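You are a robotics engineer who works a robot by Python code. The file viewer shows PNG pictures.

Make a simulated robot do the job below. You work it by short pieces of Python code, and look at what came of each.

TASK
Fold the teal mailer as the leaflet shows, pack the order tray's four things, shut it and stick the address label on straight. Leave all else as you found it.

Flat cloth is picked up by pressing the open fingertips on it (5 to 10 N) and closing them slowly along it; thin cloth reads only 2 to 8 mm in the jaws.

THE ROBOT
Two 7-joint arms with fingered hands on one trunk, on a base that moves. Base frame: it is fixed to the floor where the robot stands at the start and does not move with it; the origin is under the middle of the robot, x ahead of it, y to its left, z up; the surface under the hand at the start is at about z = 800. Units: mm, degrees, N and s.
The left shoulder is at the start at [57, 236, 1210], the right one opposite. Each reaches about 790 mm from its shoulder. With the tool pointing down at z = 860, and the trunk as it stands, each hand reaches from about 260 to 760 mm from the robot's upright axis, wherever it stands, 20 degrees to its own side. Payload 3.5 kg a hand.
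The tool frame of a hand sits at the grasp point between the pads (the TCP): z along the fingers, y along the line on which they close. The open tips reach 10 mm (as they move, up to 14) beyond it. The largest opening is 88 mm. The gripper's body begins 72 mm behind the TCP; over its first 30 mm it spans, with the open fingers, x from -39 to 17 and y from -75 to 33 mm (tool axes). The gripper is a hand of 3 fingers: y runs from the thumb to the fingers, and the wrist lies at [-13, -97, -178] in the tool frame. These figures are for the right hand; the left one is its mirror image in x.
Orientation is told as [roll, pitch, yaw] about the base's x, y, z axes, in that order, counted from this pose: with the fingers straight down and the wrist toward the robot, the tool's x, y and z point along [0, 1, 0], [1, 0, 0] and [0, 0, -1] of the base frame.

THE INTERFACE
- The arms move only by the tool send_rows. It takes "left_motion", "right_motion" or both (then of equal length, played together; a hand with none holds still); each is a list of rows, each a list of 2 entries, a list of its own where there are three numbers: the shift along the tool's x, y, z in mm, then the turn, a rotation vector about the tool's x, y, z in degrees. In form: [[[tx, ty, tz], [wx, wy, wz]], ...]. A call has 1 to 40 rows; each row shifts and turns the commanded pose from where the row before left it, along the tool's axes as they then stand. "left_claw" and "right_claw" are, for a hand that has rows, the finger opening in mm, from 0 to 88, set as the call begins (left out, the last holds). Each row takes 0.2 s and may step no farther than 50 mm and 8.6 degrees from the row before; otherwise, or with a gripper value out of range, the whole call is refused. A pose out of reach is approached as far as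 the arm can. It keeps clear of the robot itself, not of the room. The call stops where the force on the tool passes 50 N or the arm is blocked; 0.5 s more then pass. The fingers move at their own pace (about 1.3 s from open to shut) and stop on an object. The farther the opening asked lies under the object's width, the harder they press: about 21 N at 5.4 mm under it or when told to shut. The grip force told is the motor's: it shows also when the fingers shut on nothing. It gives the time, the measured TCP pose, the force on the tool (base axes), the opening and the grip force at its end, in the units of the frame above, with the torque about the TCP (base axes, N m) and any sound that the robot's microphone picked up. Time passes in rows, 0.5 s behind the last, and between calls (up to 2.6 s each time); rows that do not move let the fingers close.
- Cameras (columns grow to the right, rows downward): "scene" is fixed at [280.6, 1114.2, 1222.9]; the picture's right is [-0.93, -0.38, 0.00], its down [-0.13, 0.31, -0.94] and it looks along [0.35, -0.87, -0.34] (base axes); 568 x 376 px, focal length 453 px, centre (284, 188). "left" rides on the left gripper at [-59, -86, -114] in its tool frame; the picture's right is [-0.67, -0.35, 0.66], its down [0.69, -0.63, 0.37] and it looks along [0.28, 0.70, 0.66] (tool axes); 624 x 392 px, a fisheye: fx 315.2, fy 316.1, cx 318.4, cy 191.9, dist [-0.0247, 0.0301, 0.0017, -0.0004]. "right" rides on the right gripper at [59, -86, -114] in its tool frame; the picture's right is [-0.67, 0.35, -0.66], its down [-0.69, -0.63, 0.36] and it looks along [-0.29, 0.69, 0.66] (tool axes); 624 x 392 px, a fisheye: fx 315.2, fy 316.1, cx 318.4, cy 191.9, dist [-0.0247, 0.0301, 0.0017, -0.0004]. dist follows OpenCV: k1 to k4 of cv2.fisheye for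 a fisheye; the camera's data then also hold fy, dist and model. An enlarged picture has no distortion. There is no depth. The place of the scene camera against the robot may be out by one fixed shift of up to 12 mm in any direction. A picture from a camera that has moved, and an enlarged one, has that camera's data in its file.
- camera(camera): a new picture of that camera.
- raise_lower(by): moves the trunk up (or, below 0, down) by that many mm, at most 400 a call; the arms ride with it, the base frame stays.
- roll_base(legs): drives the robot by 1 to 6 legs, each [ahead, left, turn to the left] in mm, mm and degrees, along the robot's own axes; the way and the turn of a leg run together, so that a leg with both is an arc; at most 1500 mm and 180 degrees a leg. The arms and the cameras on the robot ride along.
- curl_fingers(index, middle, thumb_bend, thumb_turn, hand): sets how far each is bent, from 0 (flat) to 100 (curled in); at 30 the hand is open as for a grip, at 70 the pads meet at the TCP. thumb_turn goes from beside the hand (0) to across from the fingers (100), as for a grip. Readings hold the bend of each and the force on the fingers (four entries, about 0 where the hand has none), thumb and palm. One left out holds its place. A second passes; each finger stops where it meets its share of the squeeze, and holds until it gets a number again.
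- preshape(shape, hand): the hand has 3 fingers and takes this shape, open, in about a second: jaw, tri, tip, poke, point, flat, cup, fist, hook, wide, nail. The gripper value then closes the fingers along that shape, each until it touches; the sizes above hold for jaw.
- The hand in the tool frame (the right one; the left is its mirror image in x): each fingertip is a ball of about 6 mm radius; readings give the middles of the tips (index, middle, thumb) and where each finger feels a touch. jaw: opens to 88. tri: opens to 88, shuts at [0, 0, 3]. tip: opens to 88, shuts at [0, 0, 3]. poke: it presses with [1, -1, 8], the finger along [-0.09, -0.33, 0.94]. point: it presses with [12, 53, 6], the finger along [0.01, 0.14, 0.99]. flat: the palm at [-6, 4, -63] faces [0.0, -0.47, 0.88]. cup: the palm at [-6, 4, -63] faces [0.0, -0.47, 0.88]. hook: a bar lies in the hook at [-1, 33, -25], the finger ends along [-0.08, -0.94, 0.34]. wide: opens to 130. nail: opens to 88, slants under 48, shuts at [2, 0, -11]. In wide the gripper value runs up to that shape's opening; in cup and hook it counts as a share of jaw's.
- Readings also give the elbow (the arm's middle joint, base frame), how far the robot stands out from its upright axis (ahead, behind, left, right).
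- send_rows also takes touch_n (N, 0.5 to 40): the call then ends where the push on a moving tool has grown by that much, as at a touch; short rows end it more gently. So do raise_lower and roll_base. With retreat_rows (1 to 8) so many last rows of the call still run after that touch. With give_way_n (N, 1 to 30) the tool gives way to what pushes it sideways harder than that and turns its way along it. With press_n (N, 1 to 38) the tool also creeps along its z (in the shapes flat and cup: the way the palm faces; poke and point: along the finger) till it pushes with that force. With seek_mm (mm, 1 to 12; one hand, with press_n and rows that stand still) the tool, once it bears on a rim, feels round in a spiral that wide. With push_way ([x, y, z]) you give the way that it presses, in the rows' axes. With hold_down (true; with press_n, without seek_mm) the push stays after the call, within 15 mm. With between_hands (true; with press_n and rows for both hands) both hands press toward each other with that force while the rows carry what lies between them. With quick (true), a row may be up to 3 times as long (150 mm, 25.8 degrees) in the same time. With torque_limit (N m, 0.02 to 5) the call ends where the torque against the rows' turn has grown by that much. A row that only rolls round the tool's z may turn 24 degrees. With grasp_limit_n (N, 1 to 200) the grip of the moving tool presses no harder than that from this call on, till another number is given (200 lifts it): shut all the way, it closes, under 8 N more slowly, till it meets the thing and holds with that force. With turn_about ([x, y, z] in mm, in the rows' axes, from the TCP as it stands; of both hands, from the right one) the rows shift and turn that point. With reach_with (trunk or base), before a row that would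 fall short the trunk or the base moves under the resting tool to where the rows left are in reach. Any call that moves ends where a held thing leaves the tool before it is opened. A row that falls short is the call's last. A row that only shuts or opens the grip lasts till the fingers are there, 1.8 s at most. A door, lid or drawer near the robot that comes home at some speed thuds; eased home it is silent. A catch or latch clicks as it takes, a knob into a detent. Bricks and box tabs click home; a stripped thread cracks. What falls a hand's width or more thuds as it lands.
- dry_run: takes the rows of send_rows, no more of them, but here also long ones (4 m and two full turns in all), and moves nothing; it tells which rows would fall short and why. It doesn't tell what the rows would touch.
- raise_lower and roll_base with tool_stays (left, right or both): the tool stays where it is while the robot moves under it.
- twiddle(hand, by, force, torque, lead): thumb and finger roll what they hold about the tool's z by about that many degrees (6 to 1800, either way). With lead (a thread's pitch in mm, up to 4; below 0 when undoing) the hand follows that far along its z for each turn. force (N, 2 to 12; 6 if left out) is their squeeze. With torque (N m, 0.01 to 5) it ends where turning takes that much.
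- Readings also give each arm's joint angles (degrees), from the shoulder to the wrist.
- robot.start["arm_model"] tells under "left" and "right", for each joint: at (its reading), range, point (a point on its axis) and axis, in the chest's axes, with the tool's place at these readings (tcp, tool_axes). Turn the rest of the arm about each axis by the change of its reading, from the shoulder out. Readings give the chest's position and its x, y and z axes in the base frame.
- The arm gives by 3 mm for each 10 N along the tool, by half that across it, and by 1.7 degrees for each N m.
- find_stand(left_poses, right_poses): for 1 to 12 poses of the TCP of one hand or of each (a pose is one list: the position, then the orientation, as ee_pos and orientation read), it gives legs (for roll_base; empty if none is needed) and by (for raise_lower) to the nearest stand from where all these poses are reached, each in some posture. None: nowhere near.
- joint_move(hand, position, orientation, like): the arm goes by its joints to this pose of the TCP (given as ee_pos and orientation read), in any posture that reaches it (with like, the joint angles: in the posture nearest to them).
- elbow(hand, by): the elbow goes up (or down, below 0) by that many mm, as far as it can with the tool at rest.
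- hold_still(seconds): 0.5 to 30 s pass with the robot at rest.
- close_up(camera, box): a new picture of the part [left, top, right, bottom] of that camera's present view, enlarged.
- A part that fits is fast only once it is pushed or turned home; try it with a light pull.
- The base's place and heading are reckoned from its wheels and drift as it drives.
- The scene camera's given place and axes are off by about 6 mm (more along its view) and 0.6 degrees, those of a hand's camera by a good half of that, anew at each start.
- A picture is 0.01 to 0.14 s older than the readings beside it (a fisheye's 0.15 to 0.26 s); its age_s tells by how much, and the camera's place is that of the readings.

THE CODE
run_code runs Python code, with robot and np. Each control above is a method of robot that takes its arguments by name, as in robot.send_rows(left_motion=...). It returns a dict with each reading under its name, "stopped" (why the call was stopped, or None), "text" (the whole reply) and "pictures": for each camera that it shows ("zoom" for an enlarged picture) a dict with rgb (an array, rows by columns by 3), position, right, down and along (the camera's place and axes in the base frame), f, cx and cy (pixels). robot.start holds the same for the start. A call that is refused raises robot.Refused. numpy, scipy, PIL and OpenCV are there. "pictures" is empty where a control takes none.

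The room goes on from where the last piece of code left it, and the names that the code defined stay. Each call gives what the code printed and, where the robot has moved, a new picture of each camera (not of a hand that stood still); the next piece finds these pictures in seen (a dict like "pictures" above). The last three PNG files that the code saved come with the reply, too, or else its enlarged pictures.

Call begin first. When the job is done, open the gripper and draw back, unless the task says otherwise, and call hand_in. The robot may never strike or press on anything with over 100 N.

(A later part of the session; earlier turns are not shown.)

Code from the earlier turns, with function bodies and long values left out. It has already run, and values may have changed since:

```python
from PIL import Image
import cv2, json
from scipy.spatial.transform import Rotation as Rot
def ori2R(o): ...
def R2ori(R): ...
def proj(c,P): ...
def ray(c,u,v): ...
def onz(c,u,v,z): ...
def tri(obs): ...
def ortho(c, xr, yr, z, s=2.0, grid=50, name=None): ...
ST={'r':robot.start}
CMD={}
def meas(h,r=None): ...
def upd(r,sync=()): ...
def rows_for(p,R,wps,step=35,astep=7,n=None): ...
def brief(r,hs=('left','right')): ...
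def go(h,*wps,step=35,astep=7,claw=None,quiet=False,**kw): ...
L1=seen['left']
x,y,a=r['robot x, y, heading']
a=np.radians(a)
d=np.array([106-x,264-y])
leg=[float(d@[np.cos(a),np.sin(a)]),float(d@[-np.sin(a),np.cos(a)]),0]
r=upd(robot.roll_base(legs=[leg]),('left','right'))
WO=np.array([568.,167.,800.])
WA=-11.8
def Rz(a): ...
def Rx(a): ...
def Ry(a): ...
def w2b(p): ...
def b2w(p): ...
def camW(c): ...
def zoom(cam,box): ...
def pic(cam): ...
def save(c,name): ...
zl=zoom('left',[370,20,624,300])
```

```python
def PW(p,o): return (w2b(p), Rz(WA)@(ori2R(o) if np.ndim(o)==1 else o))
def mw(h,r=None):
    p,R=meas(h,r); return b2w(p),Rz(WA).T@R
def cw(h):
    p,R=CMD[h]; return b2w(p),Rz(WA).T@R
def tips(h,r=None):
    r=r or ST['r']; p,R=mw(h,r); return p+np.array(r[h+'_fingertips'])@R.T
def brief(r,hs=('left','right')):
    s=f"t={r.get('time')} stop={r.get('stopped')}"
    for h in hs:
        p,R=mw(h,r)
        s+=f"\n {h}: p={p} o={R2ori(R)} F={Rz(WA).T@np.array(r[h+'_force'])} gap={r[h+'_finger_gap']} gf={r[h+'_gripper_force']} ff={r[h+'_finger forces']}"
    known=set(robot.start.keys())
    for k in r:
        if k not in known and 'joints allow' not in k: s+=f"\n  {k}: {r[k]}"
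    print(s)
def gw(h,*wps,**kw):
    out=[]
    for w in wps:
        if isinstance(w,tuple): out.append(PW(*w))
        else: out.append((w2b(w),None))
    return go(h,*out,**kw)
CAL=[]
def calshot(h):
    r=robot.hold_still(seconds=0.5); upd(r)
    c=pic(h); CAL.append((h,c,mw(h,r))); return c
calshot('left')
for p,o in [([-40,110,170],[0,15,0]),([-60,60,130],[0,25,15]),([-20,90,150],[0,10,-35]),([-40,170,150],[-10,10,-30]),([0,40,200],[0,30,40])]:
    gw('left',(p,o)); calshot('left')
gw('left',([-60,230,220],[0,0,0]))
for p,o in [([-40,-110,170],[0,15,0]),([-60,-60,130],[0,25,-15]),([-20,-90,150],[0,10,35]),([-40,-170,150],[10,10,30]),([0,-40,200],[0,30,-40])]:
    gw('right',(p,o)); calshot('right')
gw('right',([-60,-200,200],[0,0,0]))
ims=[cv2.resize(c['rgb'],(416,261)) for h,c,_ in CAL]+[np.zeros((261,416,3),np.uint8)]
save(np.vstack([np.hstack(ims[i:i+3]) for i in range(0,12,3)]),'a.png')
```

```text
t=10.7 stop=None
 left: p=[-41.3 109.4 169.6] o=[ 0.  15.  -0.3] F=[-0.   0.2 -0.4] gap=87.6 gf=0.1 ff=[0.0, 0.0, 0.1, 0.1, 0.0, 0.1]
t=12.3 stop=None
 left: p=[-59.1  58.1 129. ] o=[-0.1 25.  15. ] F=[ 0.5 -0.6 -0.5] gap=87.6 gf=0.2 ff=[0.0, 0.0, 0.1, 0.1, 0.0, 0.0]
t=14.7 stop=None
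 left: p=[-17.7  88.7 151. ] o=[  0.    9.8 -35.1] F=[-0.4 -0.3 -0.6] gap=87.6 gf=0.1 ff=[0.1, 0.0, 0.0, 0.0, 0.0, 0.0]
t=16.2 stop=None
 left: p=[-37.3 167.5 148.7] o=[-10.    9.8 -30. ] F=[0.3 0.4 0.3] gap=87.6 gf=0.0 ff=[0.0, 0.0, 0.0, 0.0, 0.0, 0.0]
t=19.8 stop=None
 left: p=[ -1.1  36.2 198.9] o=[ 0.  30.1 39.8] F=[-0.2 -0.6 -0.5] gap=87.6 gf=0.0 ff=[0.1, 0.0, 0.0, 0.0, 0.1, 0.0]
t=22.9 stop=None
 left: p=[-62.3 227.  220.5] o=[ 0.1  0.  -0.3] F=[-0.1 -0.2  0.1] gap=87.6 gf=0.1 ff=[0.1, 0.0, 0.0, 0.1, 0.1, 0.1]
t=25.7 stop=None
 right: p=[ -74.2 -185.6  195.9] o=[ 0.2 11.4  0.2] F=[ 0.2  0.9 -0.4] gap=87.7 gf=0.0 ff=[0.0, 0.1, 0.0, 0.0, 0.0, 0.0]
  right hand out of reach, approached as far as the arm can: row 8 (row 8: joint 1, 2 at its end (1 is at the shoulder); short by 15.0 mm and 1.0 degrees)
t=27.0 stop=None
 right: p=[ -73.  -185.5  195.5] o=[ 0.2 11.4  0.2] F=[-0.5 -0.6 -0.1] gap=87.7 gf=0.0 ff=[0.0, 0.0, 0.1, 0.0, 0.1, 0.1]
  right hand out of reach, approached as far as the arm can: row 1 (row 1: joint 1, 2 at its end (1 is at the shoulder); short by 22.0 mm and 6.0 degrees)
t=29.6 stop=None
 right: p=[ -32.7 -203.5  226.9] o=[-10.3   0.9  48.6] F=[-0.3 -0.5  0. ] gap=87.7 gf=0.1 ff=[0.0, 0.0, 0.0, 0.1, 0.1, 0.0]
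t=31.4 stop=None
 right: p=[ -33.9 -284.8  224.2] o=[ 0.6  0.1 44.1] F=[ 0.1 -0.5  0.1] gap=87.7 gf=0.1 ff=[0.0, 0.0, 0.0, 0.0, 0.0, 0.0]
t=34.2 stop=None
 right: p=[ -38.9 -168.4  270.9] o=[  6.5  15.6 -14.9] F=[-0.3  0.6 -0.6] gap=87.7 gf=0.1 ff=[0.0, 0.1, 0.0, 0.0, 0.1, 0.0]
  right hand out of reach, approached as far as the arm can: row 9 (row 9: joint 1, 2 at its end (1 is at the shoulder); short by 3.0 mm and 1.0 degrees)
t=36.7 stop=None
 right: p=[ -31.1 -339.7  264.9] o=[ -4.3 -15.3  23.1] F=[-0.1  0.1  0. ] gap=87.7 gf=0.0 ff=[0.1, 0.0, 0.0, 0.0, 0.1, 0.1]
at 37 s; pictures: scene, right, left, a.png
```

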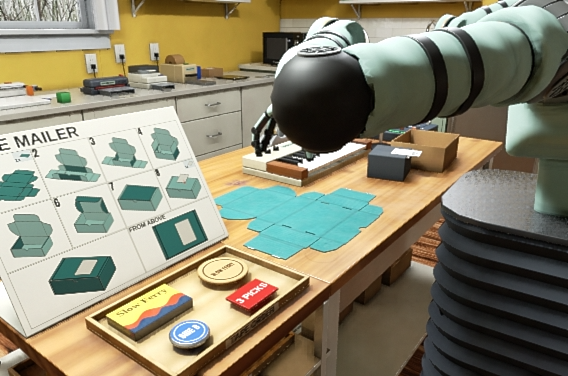

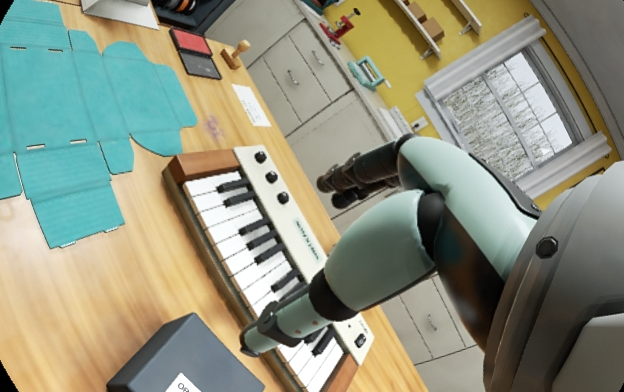

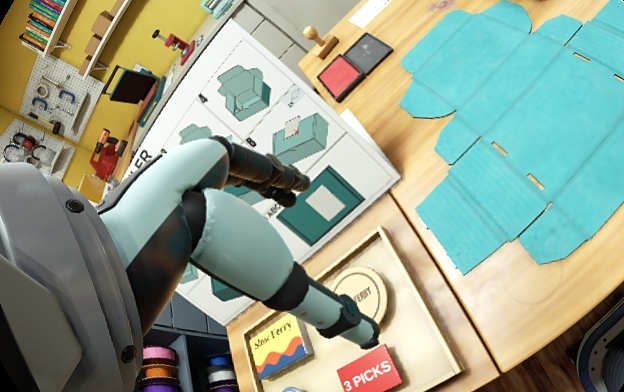

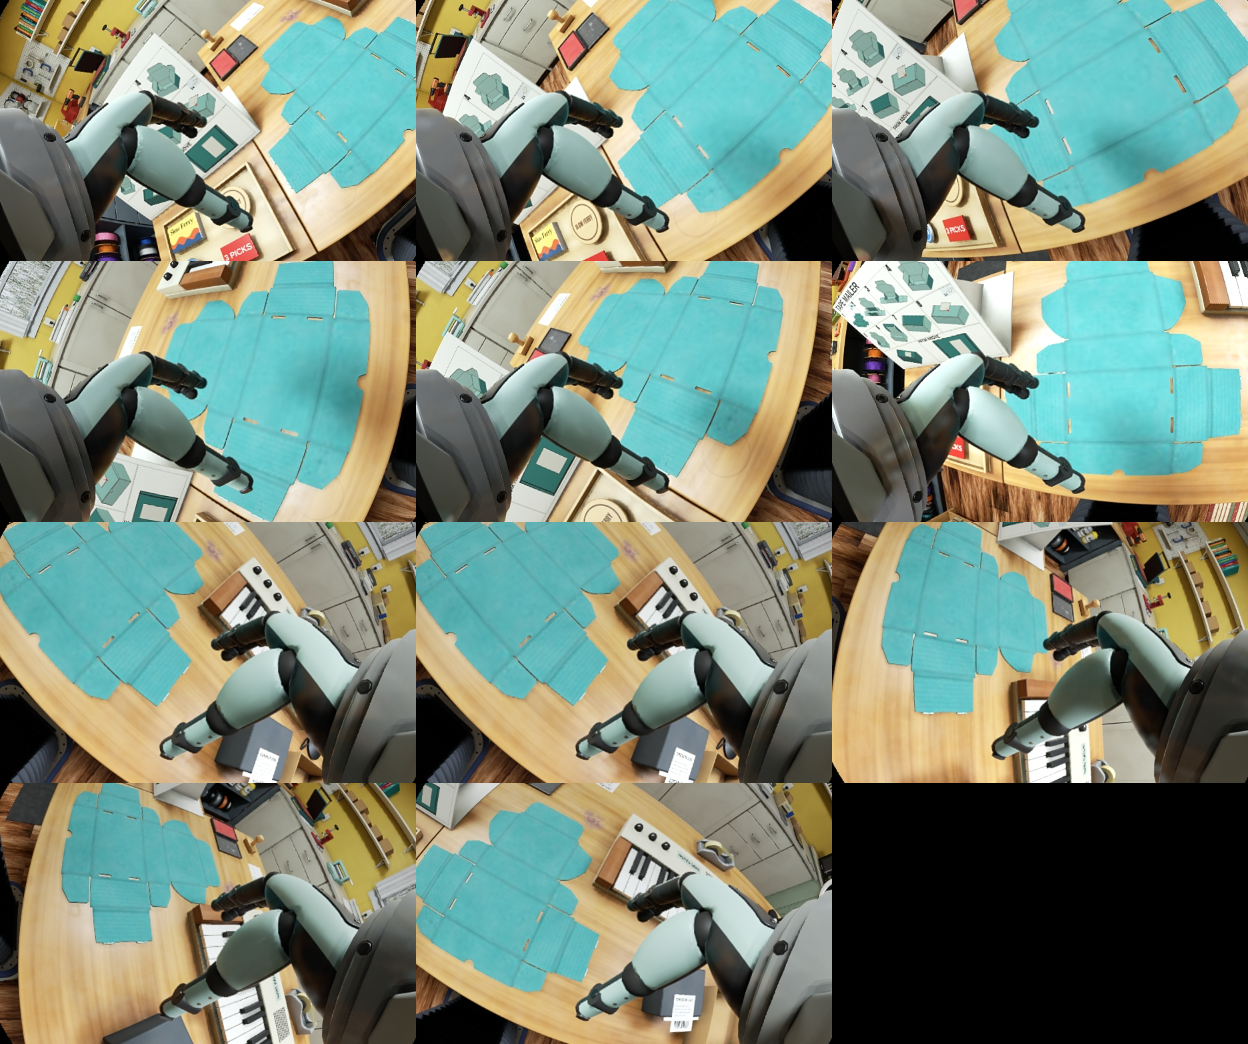

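```python
AM=robot.start['arm_model']
def fk(h,q,full=False):
    m=AM[h]; R=np.eye(3); t=np.zeros(3); pts=[]
    for i in range(7):
        a=np.array(m['axis'][i]); a=a/np.linalg.norm(a); p=np.array(m['point'][i])
        pts.append(R@p+t)
        Ri=Rot.from_rotvec(a*np.radians(q[i]-m['at'][i])).as_matrix()
        t=R@(p-Ri@p)+t; R=R@Ri
    P=R@np.array(m['tcp'])+t; T=R@np.array(m['tool_axes']).T
    return (P,T,np.array(pts)) if full else (P,T)
def chestW(r=None):
    r=r or ST['r']; return b2w(r['chest position']), Rz(WA).T@np.array(r['chest axes']).T
def fkW(h,q,r=None):
    c,C=chestW(r); P,T,pts=fk(h,q,True); return c+C@P,C@T,c+pts@C.T
r=ST['r']
for h in('left','right'):
    print(h,r[h+'_joint angles'],b2w(r[h+'_elbow'])); P,T,pts=fkW(h,r[h+'_joint angles']); print(P,R2ori(T),mw(h)[0],R2ori(mw(h)[1])); print(pts)
print(chestW())
print(r['text'])
```

```text
left [46.0, 75.2, -36.7, 138.9, 83.4, -101.6, 101.4] [-280.5  498.3  366.1]
[-62.5 227.4 222. ] [-0.  -0.2 -0.2] [-61.8 226.7 220.5] [ 0.1  0.1 -0.3]
[[-435.2  166.9  398.5]
 [-420.4  232.5  403.1]
 [-386.8  315.5  391. ]
 [-281.5  498.5  364.3]
 [-224.2  422.4  374.4]
 [-160.   240.5  399.4]
 [-126.7  240.4  355.6]]
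right [-59.0, 110.6, 54.8, 124.1, 73.3, -27.7, 43.7] [-397.6 -527.1  501.2]
[ -32.  -338.2  267.7] [ -4.4 -15.2  23.2] [ -31.1 -339.7  264.9] [ -4.3 -15.3  23.1]
[[-435.5 -179.1  398.6]
 [-451.8 -243.6  409.3]
 [-444.9 -328.9  438.1]
 [-400.  -527.4  500.5]
 [-311.6 -499.4  476.2]
 [-161.4 -392.6  414.2]
 [-120.2 -378.6  380.7]]
(array([-473.3,   -7.2,  400.8]), array([[ 1. ,  0. ,  0.1],
       [-0. ,  1. , -0. ],
       [-0.1,  0. ,  1. ]]))
time: 36.7
left_ee_pos: [553.9, 401.5, 1020.5]
left_orientation: [0.1, 0.1, -12.1]
left_force: [-0.5, -0.2, 0.4]
left_torque: [0.0, -0.03, -0.02]
left_finger_gap: 87.6
left_gripper_force: 0.0
left_shape: jaw
left_bend: [30.0, 30.0, 30.0, 97.0]
left_finger forces: [0.1, 0.0, 0.0, 0.1, 0.0, 0.0]
left_fingertips: [[-4.9, 49.0, 2.3], [8.9, 49.3, 3.2], [0.3, -49.3, 1.0]]
left_joint angles: [46.0, 75.2, -36.7, 138.9, 83.4, -101.6, 101.4]
left_elbow: [395.3, 712.1, 1166.1]
right_ee_pos: [468.1, -159.2, 1064.9]
right_orientation: [-4.3, -15.3, 11.3]
right_force: [-0.1, 0.1, 0.0]
right_torque: [0.0, -0.01, -0.02]
right_finger_gap: 87.7
right_gripper_force: 0.0
right_shape: jaw
right_bend: [30.0, 30.0, 30.0, 97.0]
right_finger forces: [0.1, 0.0, 0.0, 0.0, 0.1, 0.1]
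right_fingertips: [[4.4, 48.9, 2.0], [-8.7, 49.9, 3.3], [0.0, -49.4, 0.8]]
right_joint angles: [-59.0, 110.6, 54.8, 124.1, 73.3, -27.7, 43.7]
right_elbow: [71.0, -267.6, 1301.2]
right joints allow a turn about the tool's z of: [0.0, 0.0]
trunk travel left (down, up): [-275.0, 180.0]
robot x, y, heading: [105.9, 257.8, -11.9]
stands out: [501.0, 249.0, 568.0, 597.0]
chest position: [103.2, 256.7, 1200.8]
chest axes: [[0.9751, -0.2046, -0.0862], [0.2054, 0.9787, 0.0007], [0.0842, -0.0184, 0.9963]]
at 37 s; pictures: none, as the robot has not moved
```

```python
from scipy.optimize import least_squares
def tealmask(im):
    f=im.astype(np.float32)
    return np.clip(((f[...,2]+f[...,1])/2-f[...,0])/((f[...,2]+f[...,1])/2+20)*2.5+0.35,0,1)
XR=(-150,310); YR=(-250,250); SS=2.0
ors=[ortho(c,XR,YR,2,SS,0) for h,c,_ in CAL]
ref=tealmask(ors[5]); save((ref*255).astype(np.uint8),'b.png')
save(ortho(CAL[5][1],XR,YR,2,SS,20),'a.png')
```

```text
at 37 s; pictures: b.png, a.png
```

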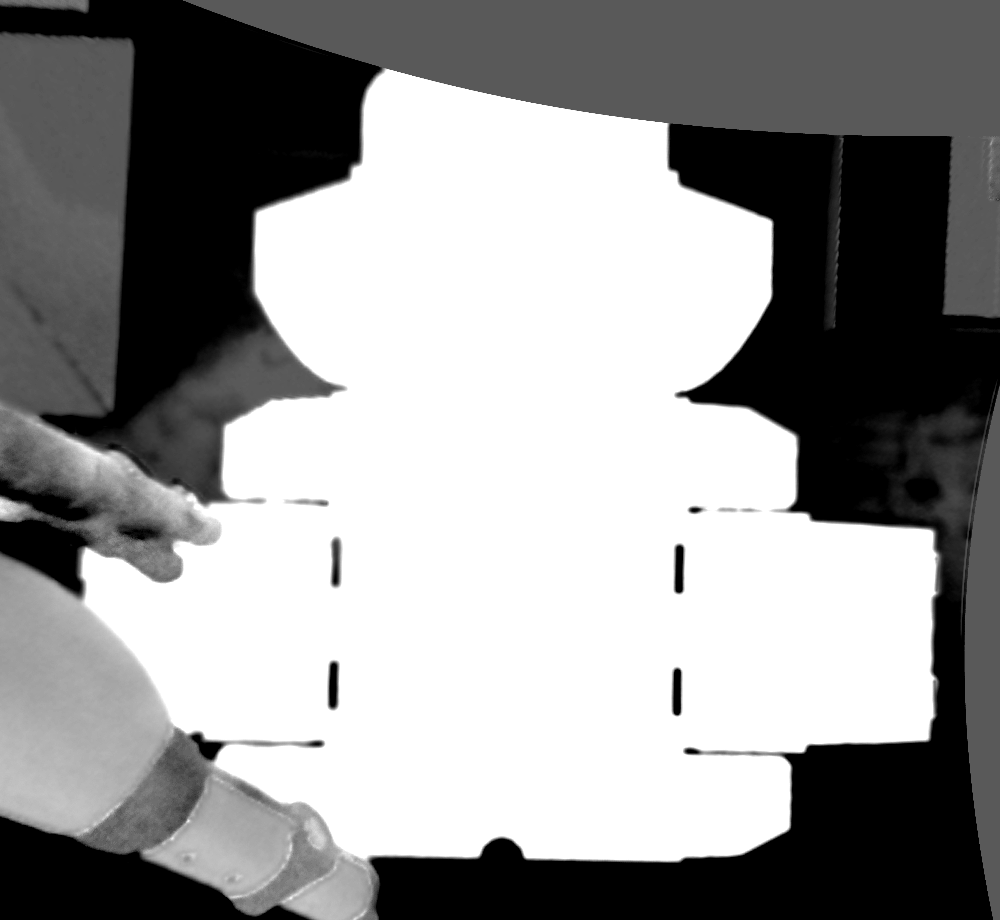

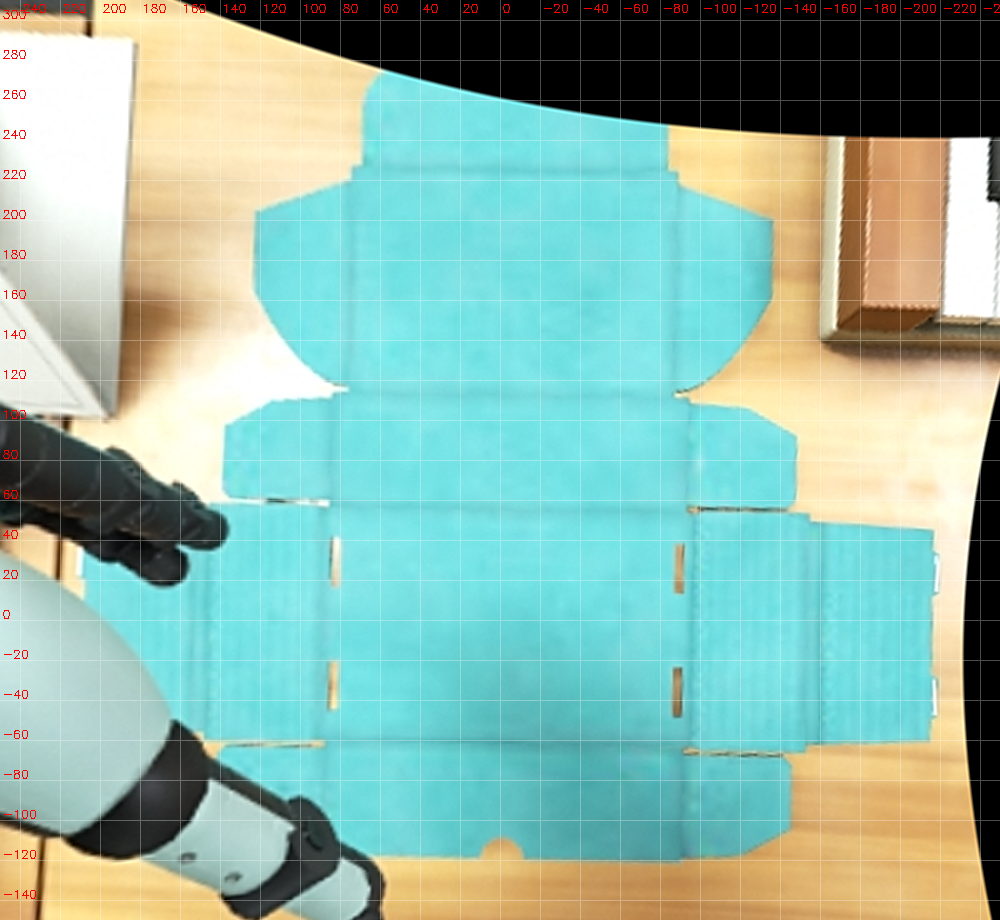

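```python
KP=np.array([(29,82),(-32,83.5),(26,-89.5),(-36,-88.5),(-112,-1),(204,123),(200,-136),(97,138),(92,-148),(-104,-145),(45,-217),(-60,-215),(224,73),(221,-88)],float)
def px(p): return np.array([(YR[1]-p[1])*SS,(XR[1]-p[0])*SS])
obs=[]
for i,(h,c,(p,R)) in enumerate(CAL):
    if i==7: continue
    m=tealmask(ors[i]); valid=ors[i].sum(2)>0
    for k,kp in enumerate(KP):
        x,y=np.round(px(kp)).astype(int); a=26 if k<5 else 22; s=26
        T=ref[y-a:y+a,x-a:x+a]; 
        if y-a-s<0 or x+a+s>m.shape[1]: continue
        Wn=m[y-a-s:y+a+s,x-a-s:x+a+s]
        res=cv2.matchTemplate(Wn,T,cv2.TM_CCOEFF_NORMED); _,mx,_,loc=cv2.minMaxLoc(res)
        if mx<(0.75 if k<4 else 0.93) or min(loc)==0 or max(loc)==2*s: continue
        lx,ly=loc
        if not valid[y-a-s+ly:y+a-s+ly,x-a-s+lx:x+a-s+lx].all(): continue
        dx=0.5*(res[ly,lx-1]-res[ly,lx+1])/(res[ly,lx-1]-2*mx+res[ly,lx+1]); dy=0.5*(res[ly-1,lx]-res[ly+1,lx])/(res[ly-1,lx]-2*mx+res[ly+1,lx])
        P=np.array([kp[0]-(ly+dy-s)/SS,kp[1]-(lx+dx-s)/SS,2])
        obs.append((i,k,proj(c,P)))
print(len(obs),[sum(o[0]==i for o in obs) for i in range(len(CAL))])
def corr(c,R,d):
    c=dict(c); M=R@Rot.from_rotvec(np.radians(d[3:])).as_matrix()@R.T
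    c['position']=c['position']+R@d[:3]
    for k in('right','down','along'): c[k]=M@c[k]
    return c
def resid(x):
    D={'left':x[:6],'right':x[6:12]}; z=x[12]; K=x[13:].reshape(-1,2); out=[]
    cs=[corr(c,R,D[h]) for h,c,(p,R) in CAL]
    for i,k,uv in obs: out+=list((proj(cs[i],[*K[k],z])-uv)/0.6)
    out+=list(x[:3]/3)+list(x[6:9]/3)+list(x[3:6]/0.35)+list(x[9:12]/0.35)
    return np.array(out)
x0=np.r_[np.zeros(12),2,KP.ravel()]
s=least_squares(resid,x0,loss='soft_l1')
print(np.sqrt(np.mean(resid(x0)**2)),np.sqrt(np.mean(s.fun**2)))
print(s.x[:6].round(2).tolist(),s.x[6:12].round(2).tolist(),s.x[12]); print(s.x[13:].reshape(-1,2))
rr=s.fun[:2*len(obs)].reshape(-1,2)*0.6
for i in range(len(CAL)):
    e=[rr[j] for j,o in enumerate(obs) if o[0]==i]
    if e: print(i,np.mean(e,0),np.std(e,0))
```

```text
116 [12, 9, 8, 9, 11, 14, 11, 0, 14, 14, 14]
4.131398178183329 0.8293345284043235
[-2.48, -6.81, 0.34, -0.41, -0.11, 0.13] [0.15, 1.9, -4.58, 0.3, -0.03, 0.16] 2.187063705022142
[[  28.9   78.1]
 [ -32.7   79.6]
 [  25.8  -94.8]
 [ -36.8  -93.5]
 [-113.3   -5.1]
 [ 206.3  119. ]
 [ 201.4 -142.1]
 [  97.8  134.8]
 [  92.2 -153.7]
 [-105.3 -150.4]
 [  44.8 -222.7]
 [ -61.2 -220.7]
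 [ 226.2   68.6]
 [ 222.7  -93.9]]
0 [0.2 0.1] [0.2 0.2]
1 [-0.8 -0.3] [0.1 0.2]
2 [0.6 1.3] [0.1 0.4]
3 [0.5 0.2] [0.3 0.1]
4 [-0.3 -0.6] [0.3 0.4]
5 [-0.1 -0.1] [0.3 0.1]
6 [ 0.1 -0.7] [0.2 0.3]
8 [0.2 0.2] [0.2 0.3]
9 [-0.5  0. ] [0.2 0.2]
10 [0.1 0.2] [0.2 0.2]
at 37 s; pictures: none, as the robot has not moved
```

```python
CD={'left':s.x[:6].copy(),'right':s.x[6:12].copy()}
def fixcam(c,h,r=None):
    return corr(c,mw(h,r)[1],CD[h]) if h in CD else c
outs=[]
for h,box in(('left',[250,150,400,370]),('right',[225,150,375,370])):
    c=zoom(h,box); im=c['rgb'].copy(); c2=fixcam(c,h)
    for t in tips(h):
        for cc,col in((c,(255,0,0)),(c2,(0,255,0))):
            u,v=proj(cc,t); rad=6*cc['f']/((t-cc['position'])@cc['along'])
            cv2.circle(im,(int(u),int(v)),int(rad),col,1)
    outs.append(im)
save(np.hstack(outs),'a.png')
r=upd(robot.elbow(hand='right',by=-200),('right',)); print(r['text'])
```

```text
time: 38.9
left_ee_pos: [553.4, 402.2, 1020.1]
left_orientation: [0.1, 0.1, -12.0]
left_force: [0.6, -0.3, -0.8]
left_torque: [-0.02, -0.04, -0.01]
left_finger_gap: 87.6
left_gripper_force: 0.1
left_shape: jaw
left_bend: [30.0, 30.0, 30.0, 97.0]
left_finger forces: [0.1, 0.1, 0.0, 0.0, 0.0, 0.1]
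left_fingertips: [[-4.9, 49.0, 2.3], [8.9, 49.3, 3.2], [0.3, -49.3, 1.0]]
left_joint angles: [46.2, 75.4, -37.0, 138.9, 83.4, -101.4, 101.4]
left_elbow: [392.5, 712.7, 1165.7]
right_ee_pos: [468.8, -159.0, 1067.3]
right_orientation: [-4.2, -15.2, 11.3]
right_force: [-0.9, 0.6, -0.2]
right_torque: [-0.01, 0.03, 0.01]
right_finger_gap: 87.7
right_gripper_force: 0.1
right_shape: jaw
right_bend: [30.0, 30.0, 30.0, 97.0]
right_finger forces: [0.0, 0.0, 0.1, 0.0, 0.1, 0.0]
right_fingertips: [[4.4, 48.9, 2.0], [-8.7, 49.9, 3.3], [0.0, -49.4, 0.8]]
right_joint angles: [7.7, 71.8, 11.4, 128.2, 87.0, -73.0, 35.0]
right_elbow: [77.5, -273.4, 1112.0]
trunk travel left (down, up): [-277.0, 177.0]
robot x, y, heading: [105.9, 257.8, -11.8]
stands out: [502.0, 249.0, 569.0, 602.0]
chest position: [102.6, 256.3, 1200.3]
chest axes: [[0.975, -0.2045, -0.0868], [0.2053, 0.9787, 0.0003], [0.0849, -0.0181, 0.9962]]
at 39 s; pictures: scene, a.png
```

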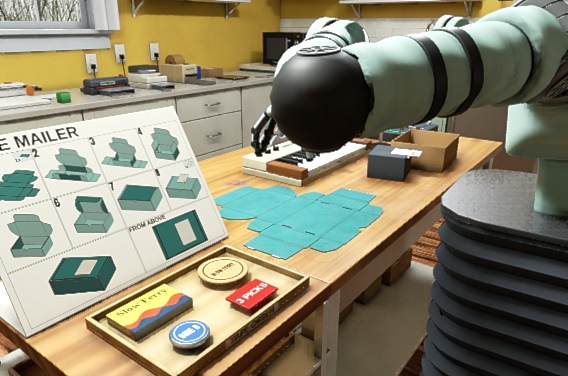

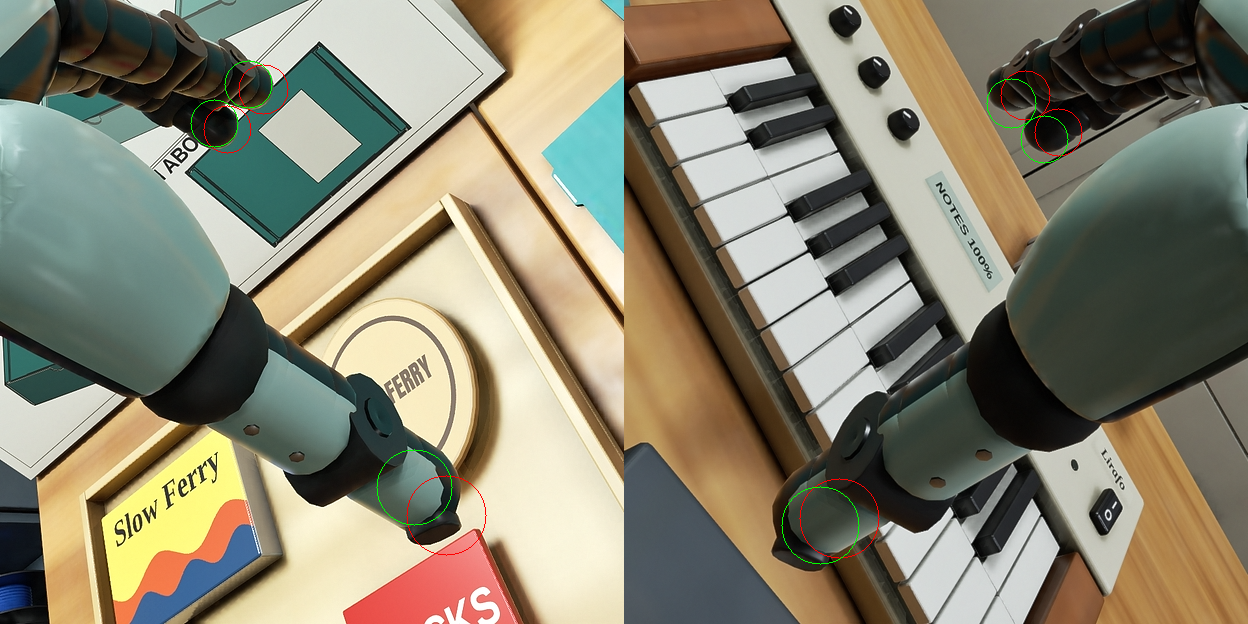

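```python
FT=[]
for h,box,pp in(('left',[250,150,400,370],[(251,87),(213,124),(421,503)]),('right',[225,150,375,370],[(387,88),(422,132),(198,520)])):
    c=zoom(h,box); FT.append((h,c,mw(h)[1],tips(h),np.array(pp,float)))
NK=len(KP)
def resid(x):
    D={'left':x[:6],'right':x[6:12]}; z=x[12]; K=x[13:13+2*NK].reshape(-1,2); E=x[13+2*NK:].reshape(-1,6); out=[]
    cs=[corr(c,R,D[h]+E[i]) for i,(h,c,(p,R)) in enumerate(CAL)]
    for i,k,uv in obs: out+=list((proj(cs[i],[*K[k],z])-uv)/0.3)
    for h,c,R,T,pp in FT: out+=list(((proj(corr(c,R,D[h]),T)-pp)/np.array([[4],[4],[7]])).ravel())
    out+=list(x[:3]/3)+list(x[6:9]/3)+list(x[3:6]/0.35)+list(x[9:12]/0.35)+list((E/np.array([.5,.5,.5,.1,.1,.1])).ravel())
    return np.array(out)
x0=np.r_[np.zeros(12),2,KP.ravel(),np.zeros(6*len(CAL))]
s=least_squares(resid,x0,loss='soft_l1')
print(np.sqrt(np.mean(s.fun**2)))
print(s.x[:6].round(2).tolist(),s.x[6:12].round(2).tolist(),s.x[12]); KK=s.x[13:13+2*NK].reshape(-1,2); print(KK)
print(s.fun[2*len(obs):2*len(obs)+12])
CD={'left':s.x[:6].copy(),'right':s.x[6:12].copy()}
cen=KK[:4].mean(0); d=(KK[0]+KK[1]-KK[2]-KK[3])/2; print(cen,np.linalg.norm(d),np.degrees(np.arctan2(-d[0],d[1])))
```

```text
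0.5262435783209893
[-4.08, -5.87, -1.38, -0.13, 0.05, -0.16] [-1.85, 2.45, -3.85, 0.19, 0.11, -0.09] 2.1939029382531303
[[  29.1   78.3]
 [ -32.6   79.5]
 [  26.4  -94.8]
 [ -36.2  -93.7]
 [-113.1   -5.8]
 [ 205.9  119.7]
 [ 201.9 -141.2]
 [  97.7  135.2]
 [  93.1 -153.2]
 [-104.4 -150.8]
 [  45.8 -222.3]
 [ -60.  -220.7]
 [ 226.    69.4]
 [ 223.   -93. ]]
[ 0.   1.6  0.9  2.1 -0.6 -0.5  1.6  0.7  1.1 -1.2  0.7 -1.9]
[-3.3 -7.7] 173.17010320733357 -1.0584523065757836
at 39 s; pictures: 059_zoom.png, 060_zoom.png
```

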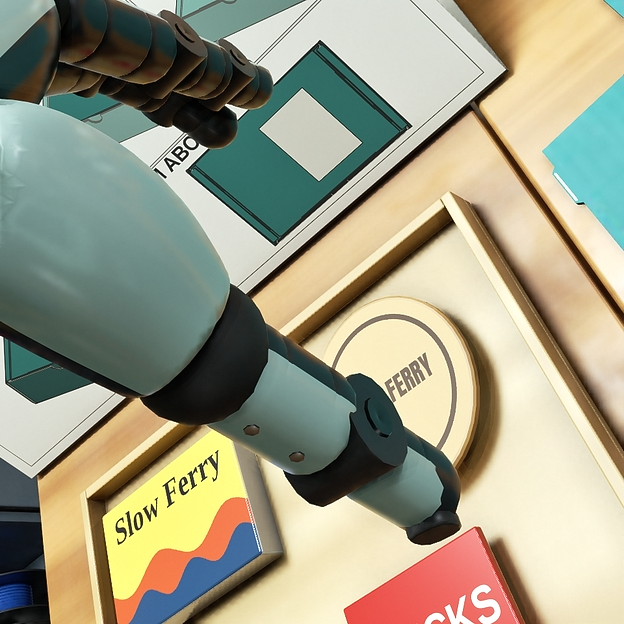

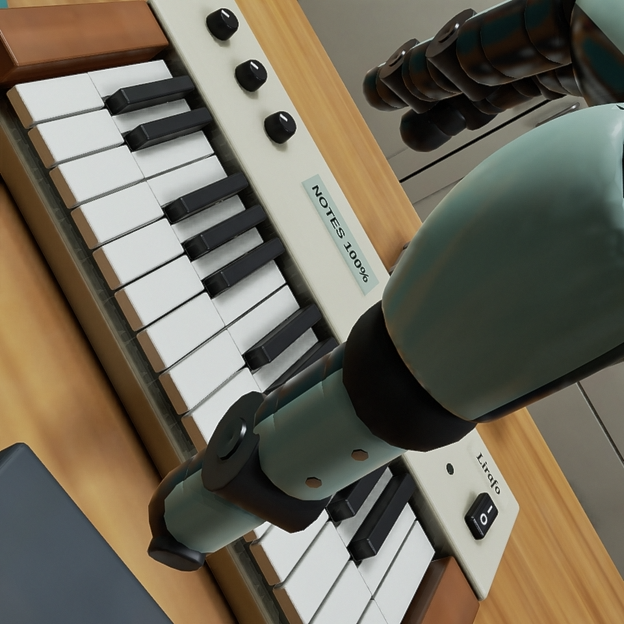

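```python
WO=w2b([-3.3,-7.7,0]); WA=WA-1.06
def zoom(cam,box): return fixcam(camW(robot.close_up(camera=cam,box=[int(b) for b in box])['pictures']['zoom']),cam)
def pic(cam): return fixcam(camW(robot.camera(camera=cam)['pictures'][cam]),cam)
class Short(Exception): pass
def short(r): return [k for k in r if 'out of reach' in k]
def go(h,*wps,step=35,astep=7,claw=None,quiet=False,soft=False,**kw):
    wps=[(w if isinstance(w,tuple) else (w,None)) for w in wps]
    rows,end=rows_for(*CMD[h],wps,step,astep)
    for i in range(0,len(rows),40):
        a={h+'_motion':rows[i:i+40]}
        if claw is not None: a[h+'_claw']=claw
        r=upd(robot.send_rows(**a,**kw))
        if r['stopped'] or short(r): break
    if r['stopped'] or short(r) or 'press_n' in kw or 'give_way_n' in kw: CMD[h]=meas(h)
    else: CMD[h]=end
    if not quiet or r['stopped'] or short(r): brief(r,(h,))
    if (short(r) or (r['stopped'] and 'touch_n' not in kw)) and not soft: raise Short()
    return r
def grip(h,g,n=1,**kw):
    r=upd(robot.send_rows(**{h+'_motion':[[[0,0,0],[0,0,0]]]*n,h+'_claw':g},**kw)); return r
def shape(h,s):
    r=upd(robot.preshape(shape=s,hand=h)); print(h,s,r[h+'_fingertips'],r[h+'_bend'],r[h+'_finger_gap']); return r
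gw('right',([-20,-150,150],[0,0,0]))
print(ST['r']['right_joint angles'],b2w(ST['r']['right_elbow']))
shape('right','nail')
for g in(70,48,40,30,20,10,0,40):
    r=grip('right',g); print(g,r['right_fingertips'],r['right_bend'],r['right_finger_gap'])
```

```text
t=40.8 stop=None
 right: p=[ -19.7 -151.3  150.2] o=[-0.1  0.   0.4] F=[-0.4 -0.2 -0.1] gap=87.7 gf=0.0 ff=[0.0, 0.0, 0.0, 0.1, 0.0, 0.1]
[41.1, 44.2, -39.4, 126.9, 68.7, -119.7, 103.6] [-224.1 -413.7  236. ]
right nail [[-0.2, 48.6, 1.9], [-7.6, -2.9, -36.2], [0.0, -49.4, 0.8]] [31.0, 90.0, 30.0, 97.0] 86.2
70 [[-0.3, 34.8, 2.7], [-8.0, -3.9, -40.6], [0.4, -34.3, 3.2]] [45.0, 94.0, 39.0, 100.0] 69.7
48 [[-0.2, 30.7, -10.1], [-8.2, -3.9, -40.6], [-0.2, -29.9, -11.2]] [55.0, 93.0, 38.0, 100.0] 48.1
40 [[1.3, 25.9, -10.0], [-8.2, -3.9, -40.6], [0.6, -26.1, -11.6]] [60.0, 93.0, 40.0, 100.0] 39.5
30 [[1.3, 20.4, -11.6], [-8.2, -3.9, -40.6], [1.3, -22.8, -11.6]] [68.0, 93.0, 47.0, 100.0] 30.0
20 [[2.2, 15.9, -9.4], [-7.6, -2.7, -39.2], [2.0, -16.0, -12.4]] [71.0, 93.0, 50.0, 100.0] 19.5
10 [[2.8, 10.5, -9.7], [-7.0, -3.6, -39.8], [2.1, -12.0, -11.9]] [73.0, 93.0, 50.0, 100.0] 9.1
0 [[2.9, 4.1, -9.3], [-7.0, -3.6, -39.8], [2.0, -6.4, -10.8]] [75.0, 93.0, 55.0, 100.0] 0.0
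40 [[0.6, 26.1, -11.3], [-7.0, -3.6, -39.8], [1.4, -26.2, -11.2]] [60.0, 93.0, 39.0, 100.0] 39.5
at 51 s; pictures: scene, right
```

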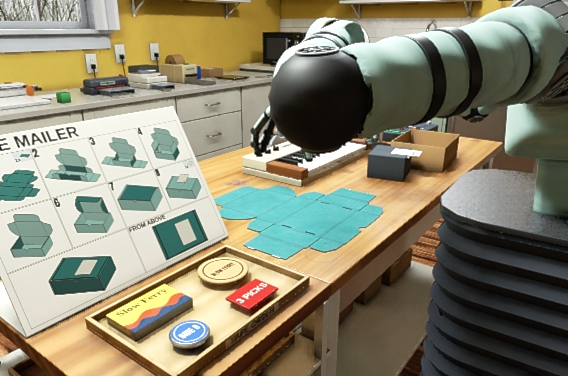

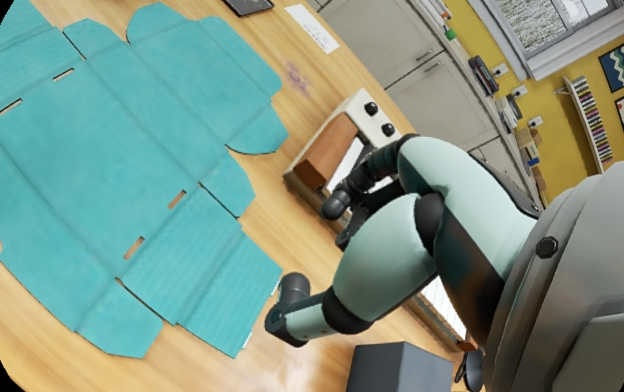

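```python
gw('right',([-20,-110,200],[0,0,0]))
gw('left',([0,80,110],[0,-5,-50]))
print(ST['r']['left_joint angles'],b2w(ST['r']['left_elbow']))
c=pic('left'); print(c['position']); uv=proj(c,mw('right')[0]+[0,0,25]); print(uv)
z=zoom('left',[uv[0]-60,max(0,uv[1]-60),uv[0]+60,uv[1]+60]); save(z,'a.png')
```

```text
t=52.4 stop=None
 right: p=[ -22.3 -110.   196.7] o=[-0.1  0.   0.4] F=[-0.1 -0.9 -0.2] gap=40.2 gf=0.1 ff=[0.0, 0.1, 0.0, 0.1, 0.1, 0.0]
t=54.5 stop=None
 left: p=[ -0.6  77.  109.5] o=[ -0.1  -5.  -50.2] F=[ 0.8 -0.2  0.3] gap=87.6 gf=0.1 ff=[0.0, 0.0, 0.0, 0.0, 0.0, 0.1]
[46.5, 46.5, -49.2, 110.5, 71.0, -65.6, 31.0] [-226.1  410.4  257.7]
[-113.2  115.1  216.6]
[285.2 -94.9]
Traceback (most recent call last):
  File "code16", line 6, in <module>
    z=zoom('left',[uv[0]-60,max(0,uv[1]-60),uv[0]+60,uv[1]+60]); save(z,'a.png')
  File "code15", line 3, in zoom
    def zoom(cam,box): return fixcam(camW(robot.close_up(camera=cam,box=[int(b) for b in box])['pictures']['zoom']),cam)
                                          ~~~~~~~~~~~~~~^^^^^^^^^^^^^^^^^^^^^^^^^^^^^^^^^^^^^^
Refused: -34 is not a number from 0 to 392
at 55 s; pictures: scene, right, left
```

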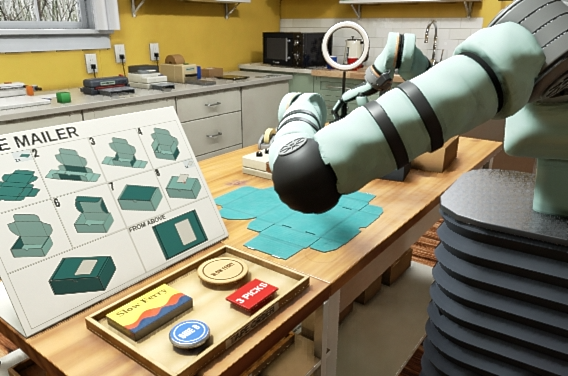

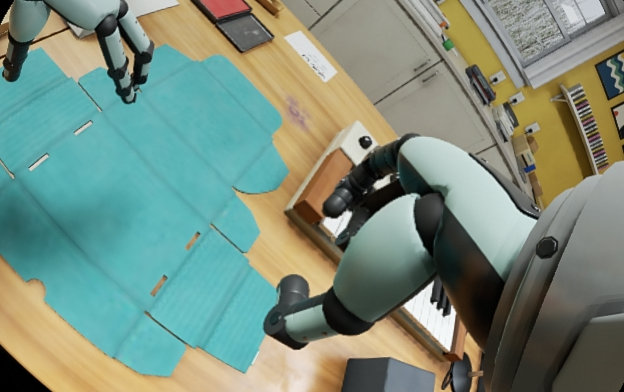

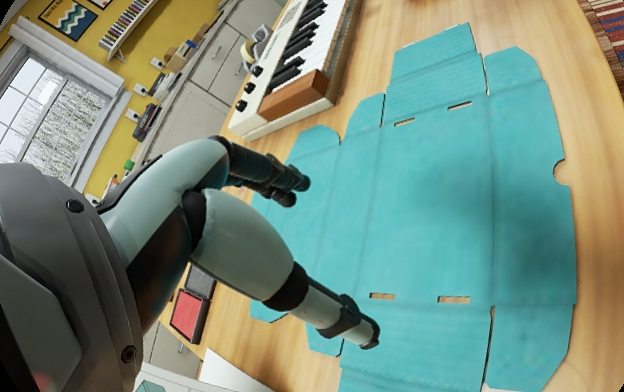

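```python
SZ={'scene':(568,376),'left':(624,392),'right':(624,392)}
def look(cam,P,half=60,name=None):
    c=pic(cam); uv=proj(c,P); d=np.linalg.norm(np.asarray(P)-c['position']); a=half*c['f']/d
    Wd,Hd=SZ[cam]; ax=a*(1.5 if cam=='scene' else 1)
    box=[np.clip(uv[0]-ax,0,Wd-4),np.clip(uv[1]-a,0,Hd-4),np.clip(uv[0]+ax,4,Wd),np.clip(uv[1]+a,4,Hd)]
    z=zoom(cam,box)
    if name: save(z,name)
    return z
gw('left',([-60,60,170],[0,-5,-60]))
gw('right',([-110,-190,25],[0,0,0]))
r=gw('right',([-110,-190,-20],[0,0,0]),touch_n=2,step=2)
print(tips('right')); print(r['text'])
look('left',[-110,-190,20],60,'a.png'); look('scene',[-110,-190,30],60,'b.png');
```

```text
t=56.4 stop=None
 left: p=[-60.4  57.5 170.3] o=[ -0.3  -5.2 -60.1] F=[ 0.6  0.8 -0.4] gap=87.6 gf=0.0 ff=[0.1, 0.1, 0.1, 0.1, 0.0, 0.1]
t=58.8 stop=None
 right: p=[-112.4 -189.5   21.7] o=[0.  0.  0.4] F=[-0.3 -0.7 -0.9] gap=40.2 gf=0.1 ff=[0.0, 0.0, 0.0, 0.0, 0.1, 0.0]
t=62.5 stop=stopped in row 16 (right hand): the force on the tool changed by as much as was asked; the commanded pose now lies on the row's line, as far along as the tool got
 right: p=[-110.6 -188.6   -3.5] o=[0.  0.  0.4] F=[ 0.4 -0.   0.6] gap=40.3 gf=0.0 ff=[0.1, 0.0, 0.0, 0.0, 0.0, 0.0]
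  stopped in row 16 (right hand): the force on the tool changed by as much as was asked; the commanded pose now lies on the row's line, as far along as the tool got
[[ -84.5 -187.8    7.8]
 [-114.2 -195.6   36.3]
 [-136.8 -187.3    7.7]]
time: 62.5
left_ee_pos: [517.1, 229.3, 970.2]
left_orientation: [-0.3, -5.0, -72.9]
left_force: [0.3, -0.6, 0.9]
left_torque: [-0.01, 0.01, 0.0]
left_finger_gap: 87.6
left_gripper_force: 0.0
left_shape: jaw
left_bend: [30.0, 30.0, 30.0, 97.0]
left_finger forces: [0.1, 0.0, 0.0, 0.1, 0.1, 0.0]
left_fingertips: [[-4.9, 49.0, 2.3], [8.9, 49.3, 3.2], [0.3, -49.3, 1.0]]
left_joint angles: [50.7, 50.6, -47.8, 124.1, 81.1, -72.7, 34.2]
left_elbow: [443.5, 620.2, 1083.1]
right_ee_pos: [413.4, 0.9, 796.5]
right_orientation: [0.0, 0.0, -12.5]
right_force: [0.4, -0.1, 0.6]
right_torque: [0.03, 0.0, 0.03]
right_finger_gap: 40.3
right_gripper_force: 0.0
right_shape: nail
right_bend: [59.0, 93.0, 39.0, 100.0]
right_finger forces: [0.1, 0.0, 0.0, 0.0, 0.0, 0.0]
right_fingertips: [[0.6, 26.1, -11.3], [-7.0, -3.6, -39.8], [1.4, -26.2, -11.2]]
right_joint angles: [18.6, 51.0, -53.9, 127.7, 30.8, -90.8, 98.9]
right_elbow: [133.9, -213.2, 1000.7]
right joints allow a turn about the tool's z of: [80.0, -70.0]
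trunk travel left (down, up): [-276.0, 178.0]
robot x, y, heading: [105.9, 257.8, -11.9]
stands out: [452.0, 249.0, 495.0, 526.0]
chest position: [104.6, 256.7, 1201.0]
chest axes: [[0.9749, -0.2046, -0.0879], [0.2055, 0.9787, 0.0003], [0.0859, -0.0183, 0.9961]]
stopped in row 16 (right hand): the force on the tool changed by as much as was asked; the commanded pose now lies on the row's line, as far along as the tool got
at 63 s; pictures: scene, right, left, a.png, b.png
```

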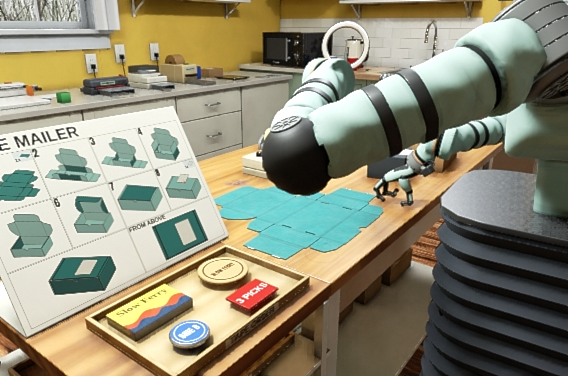

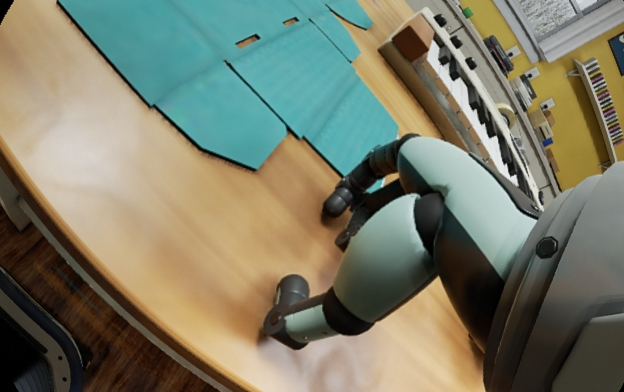

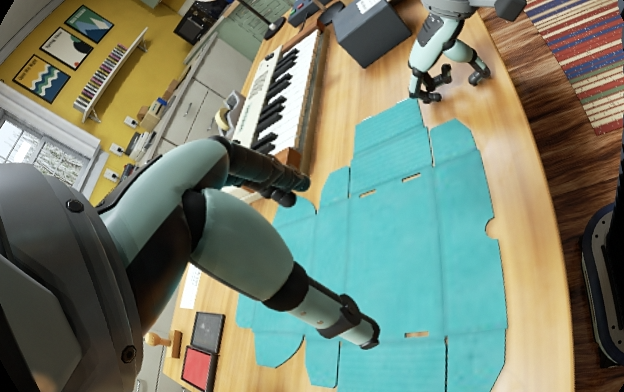

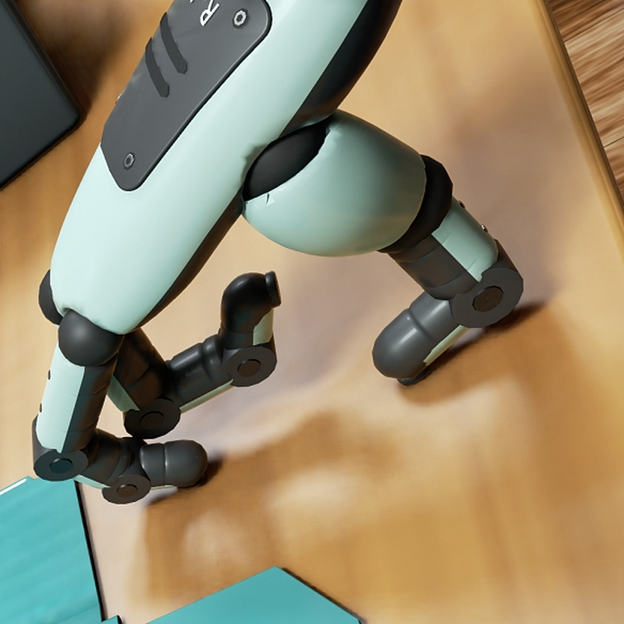

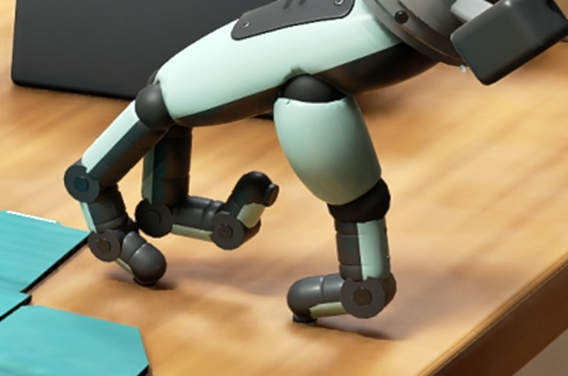

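```python
z=look('right',[-100,-130,0],30,'a.png')
z=look('scene',[-110,-190,10],35,'b.png')
z=look('left',[-110,-190,10],45,'c.png')
```

```text
at 63 s; pictures: a.png, b.png, c.png
```

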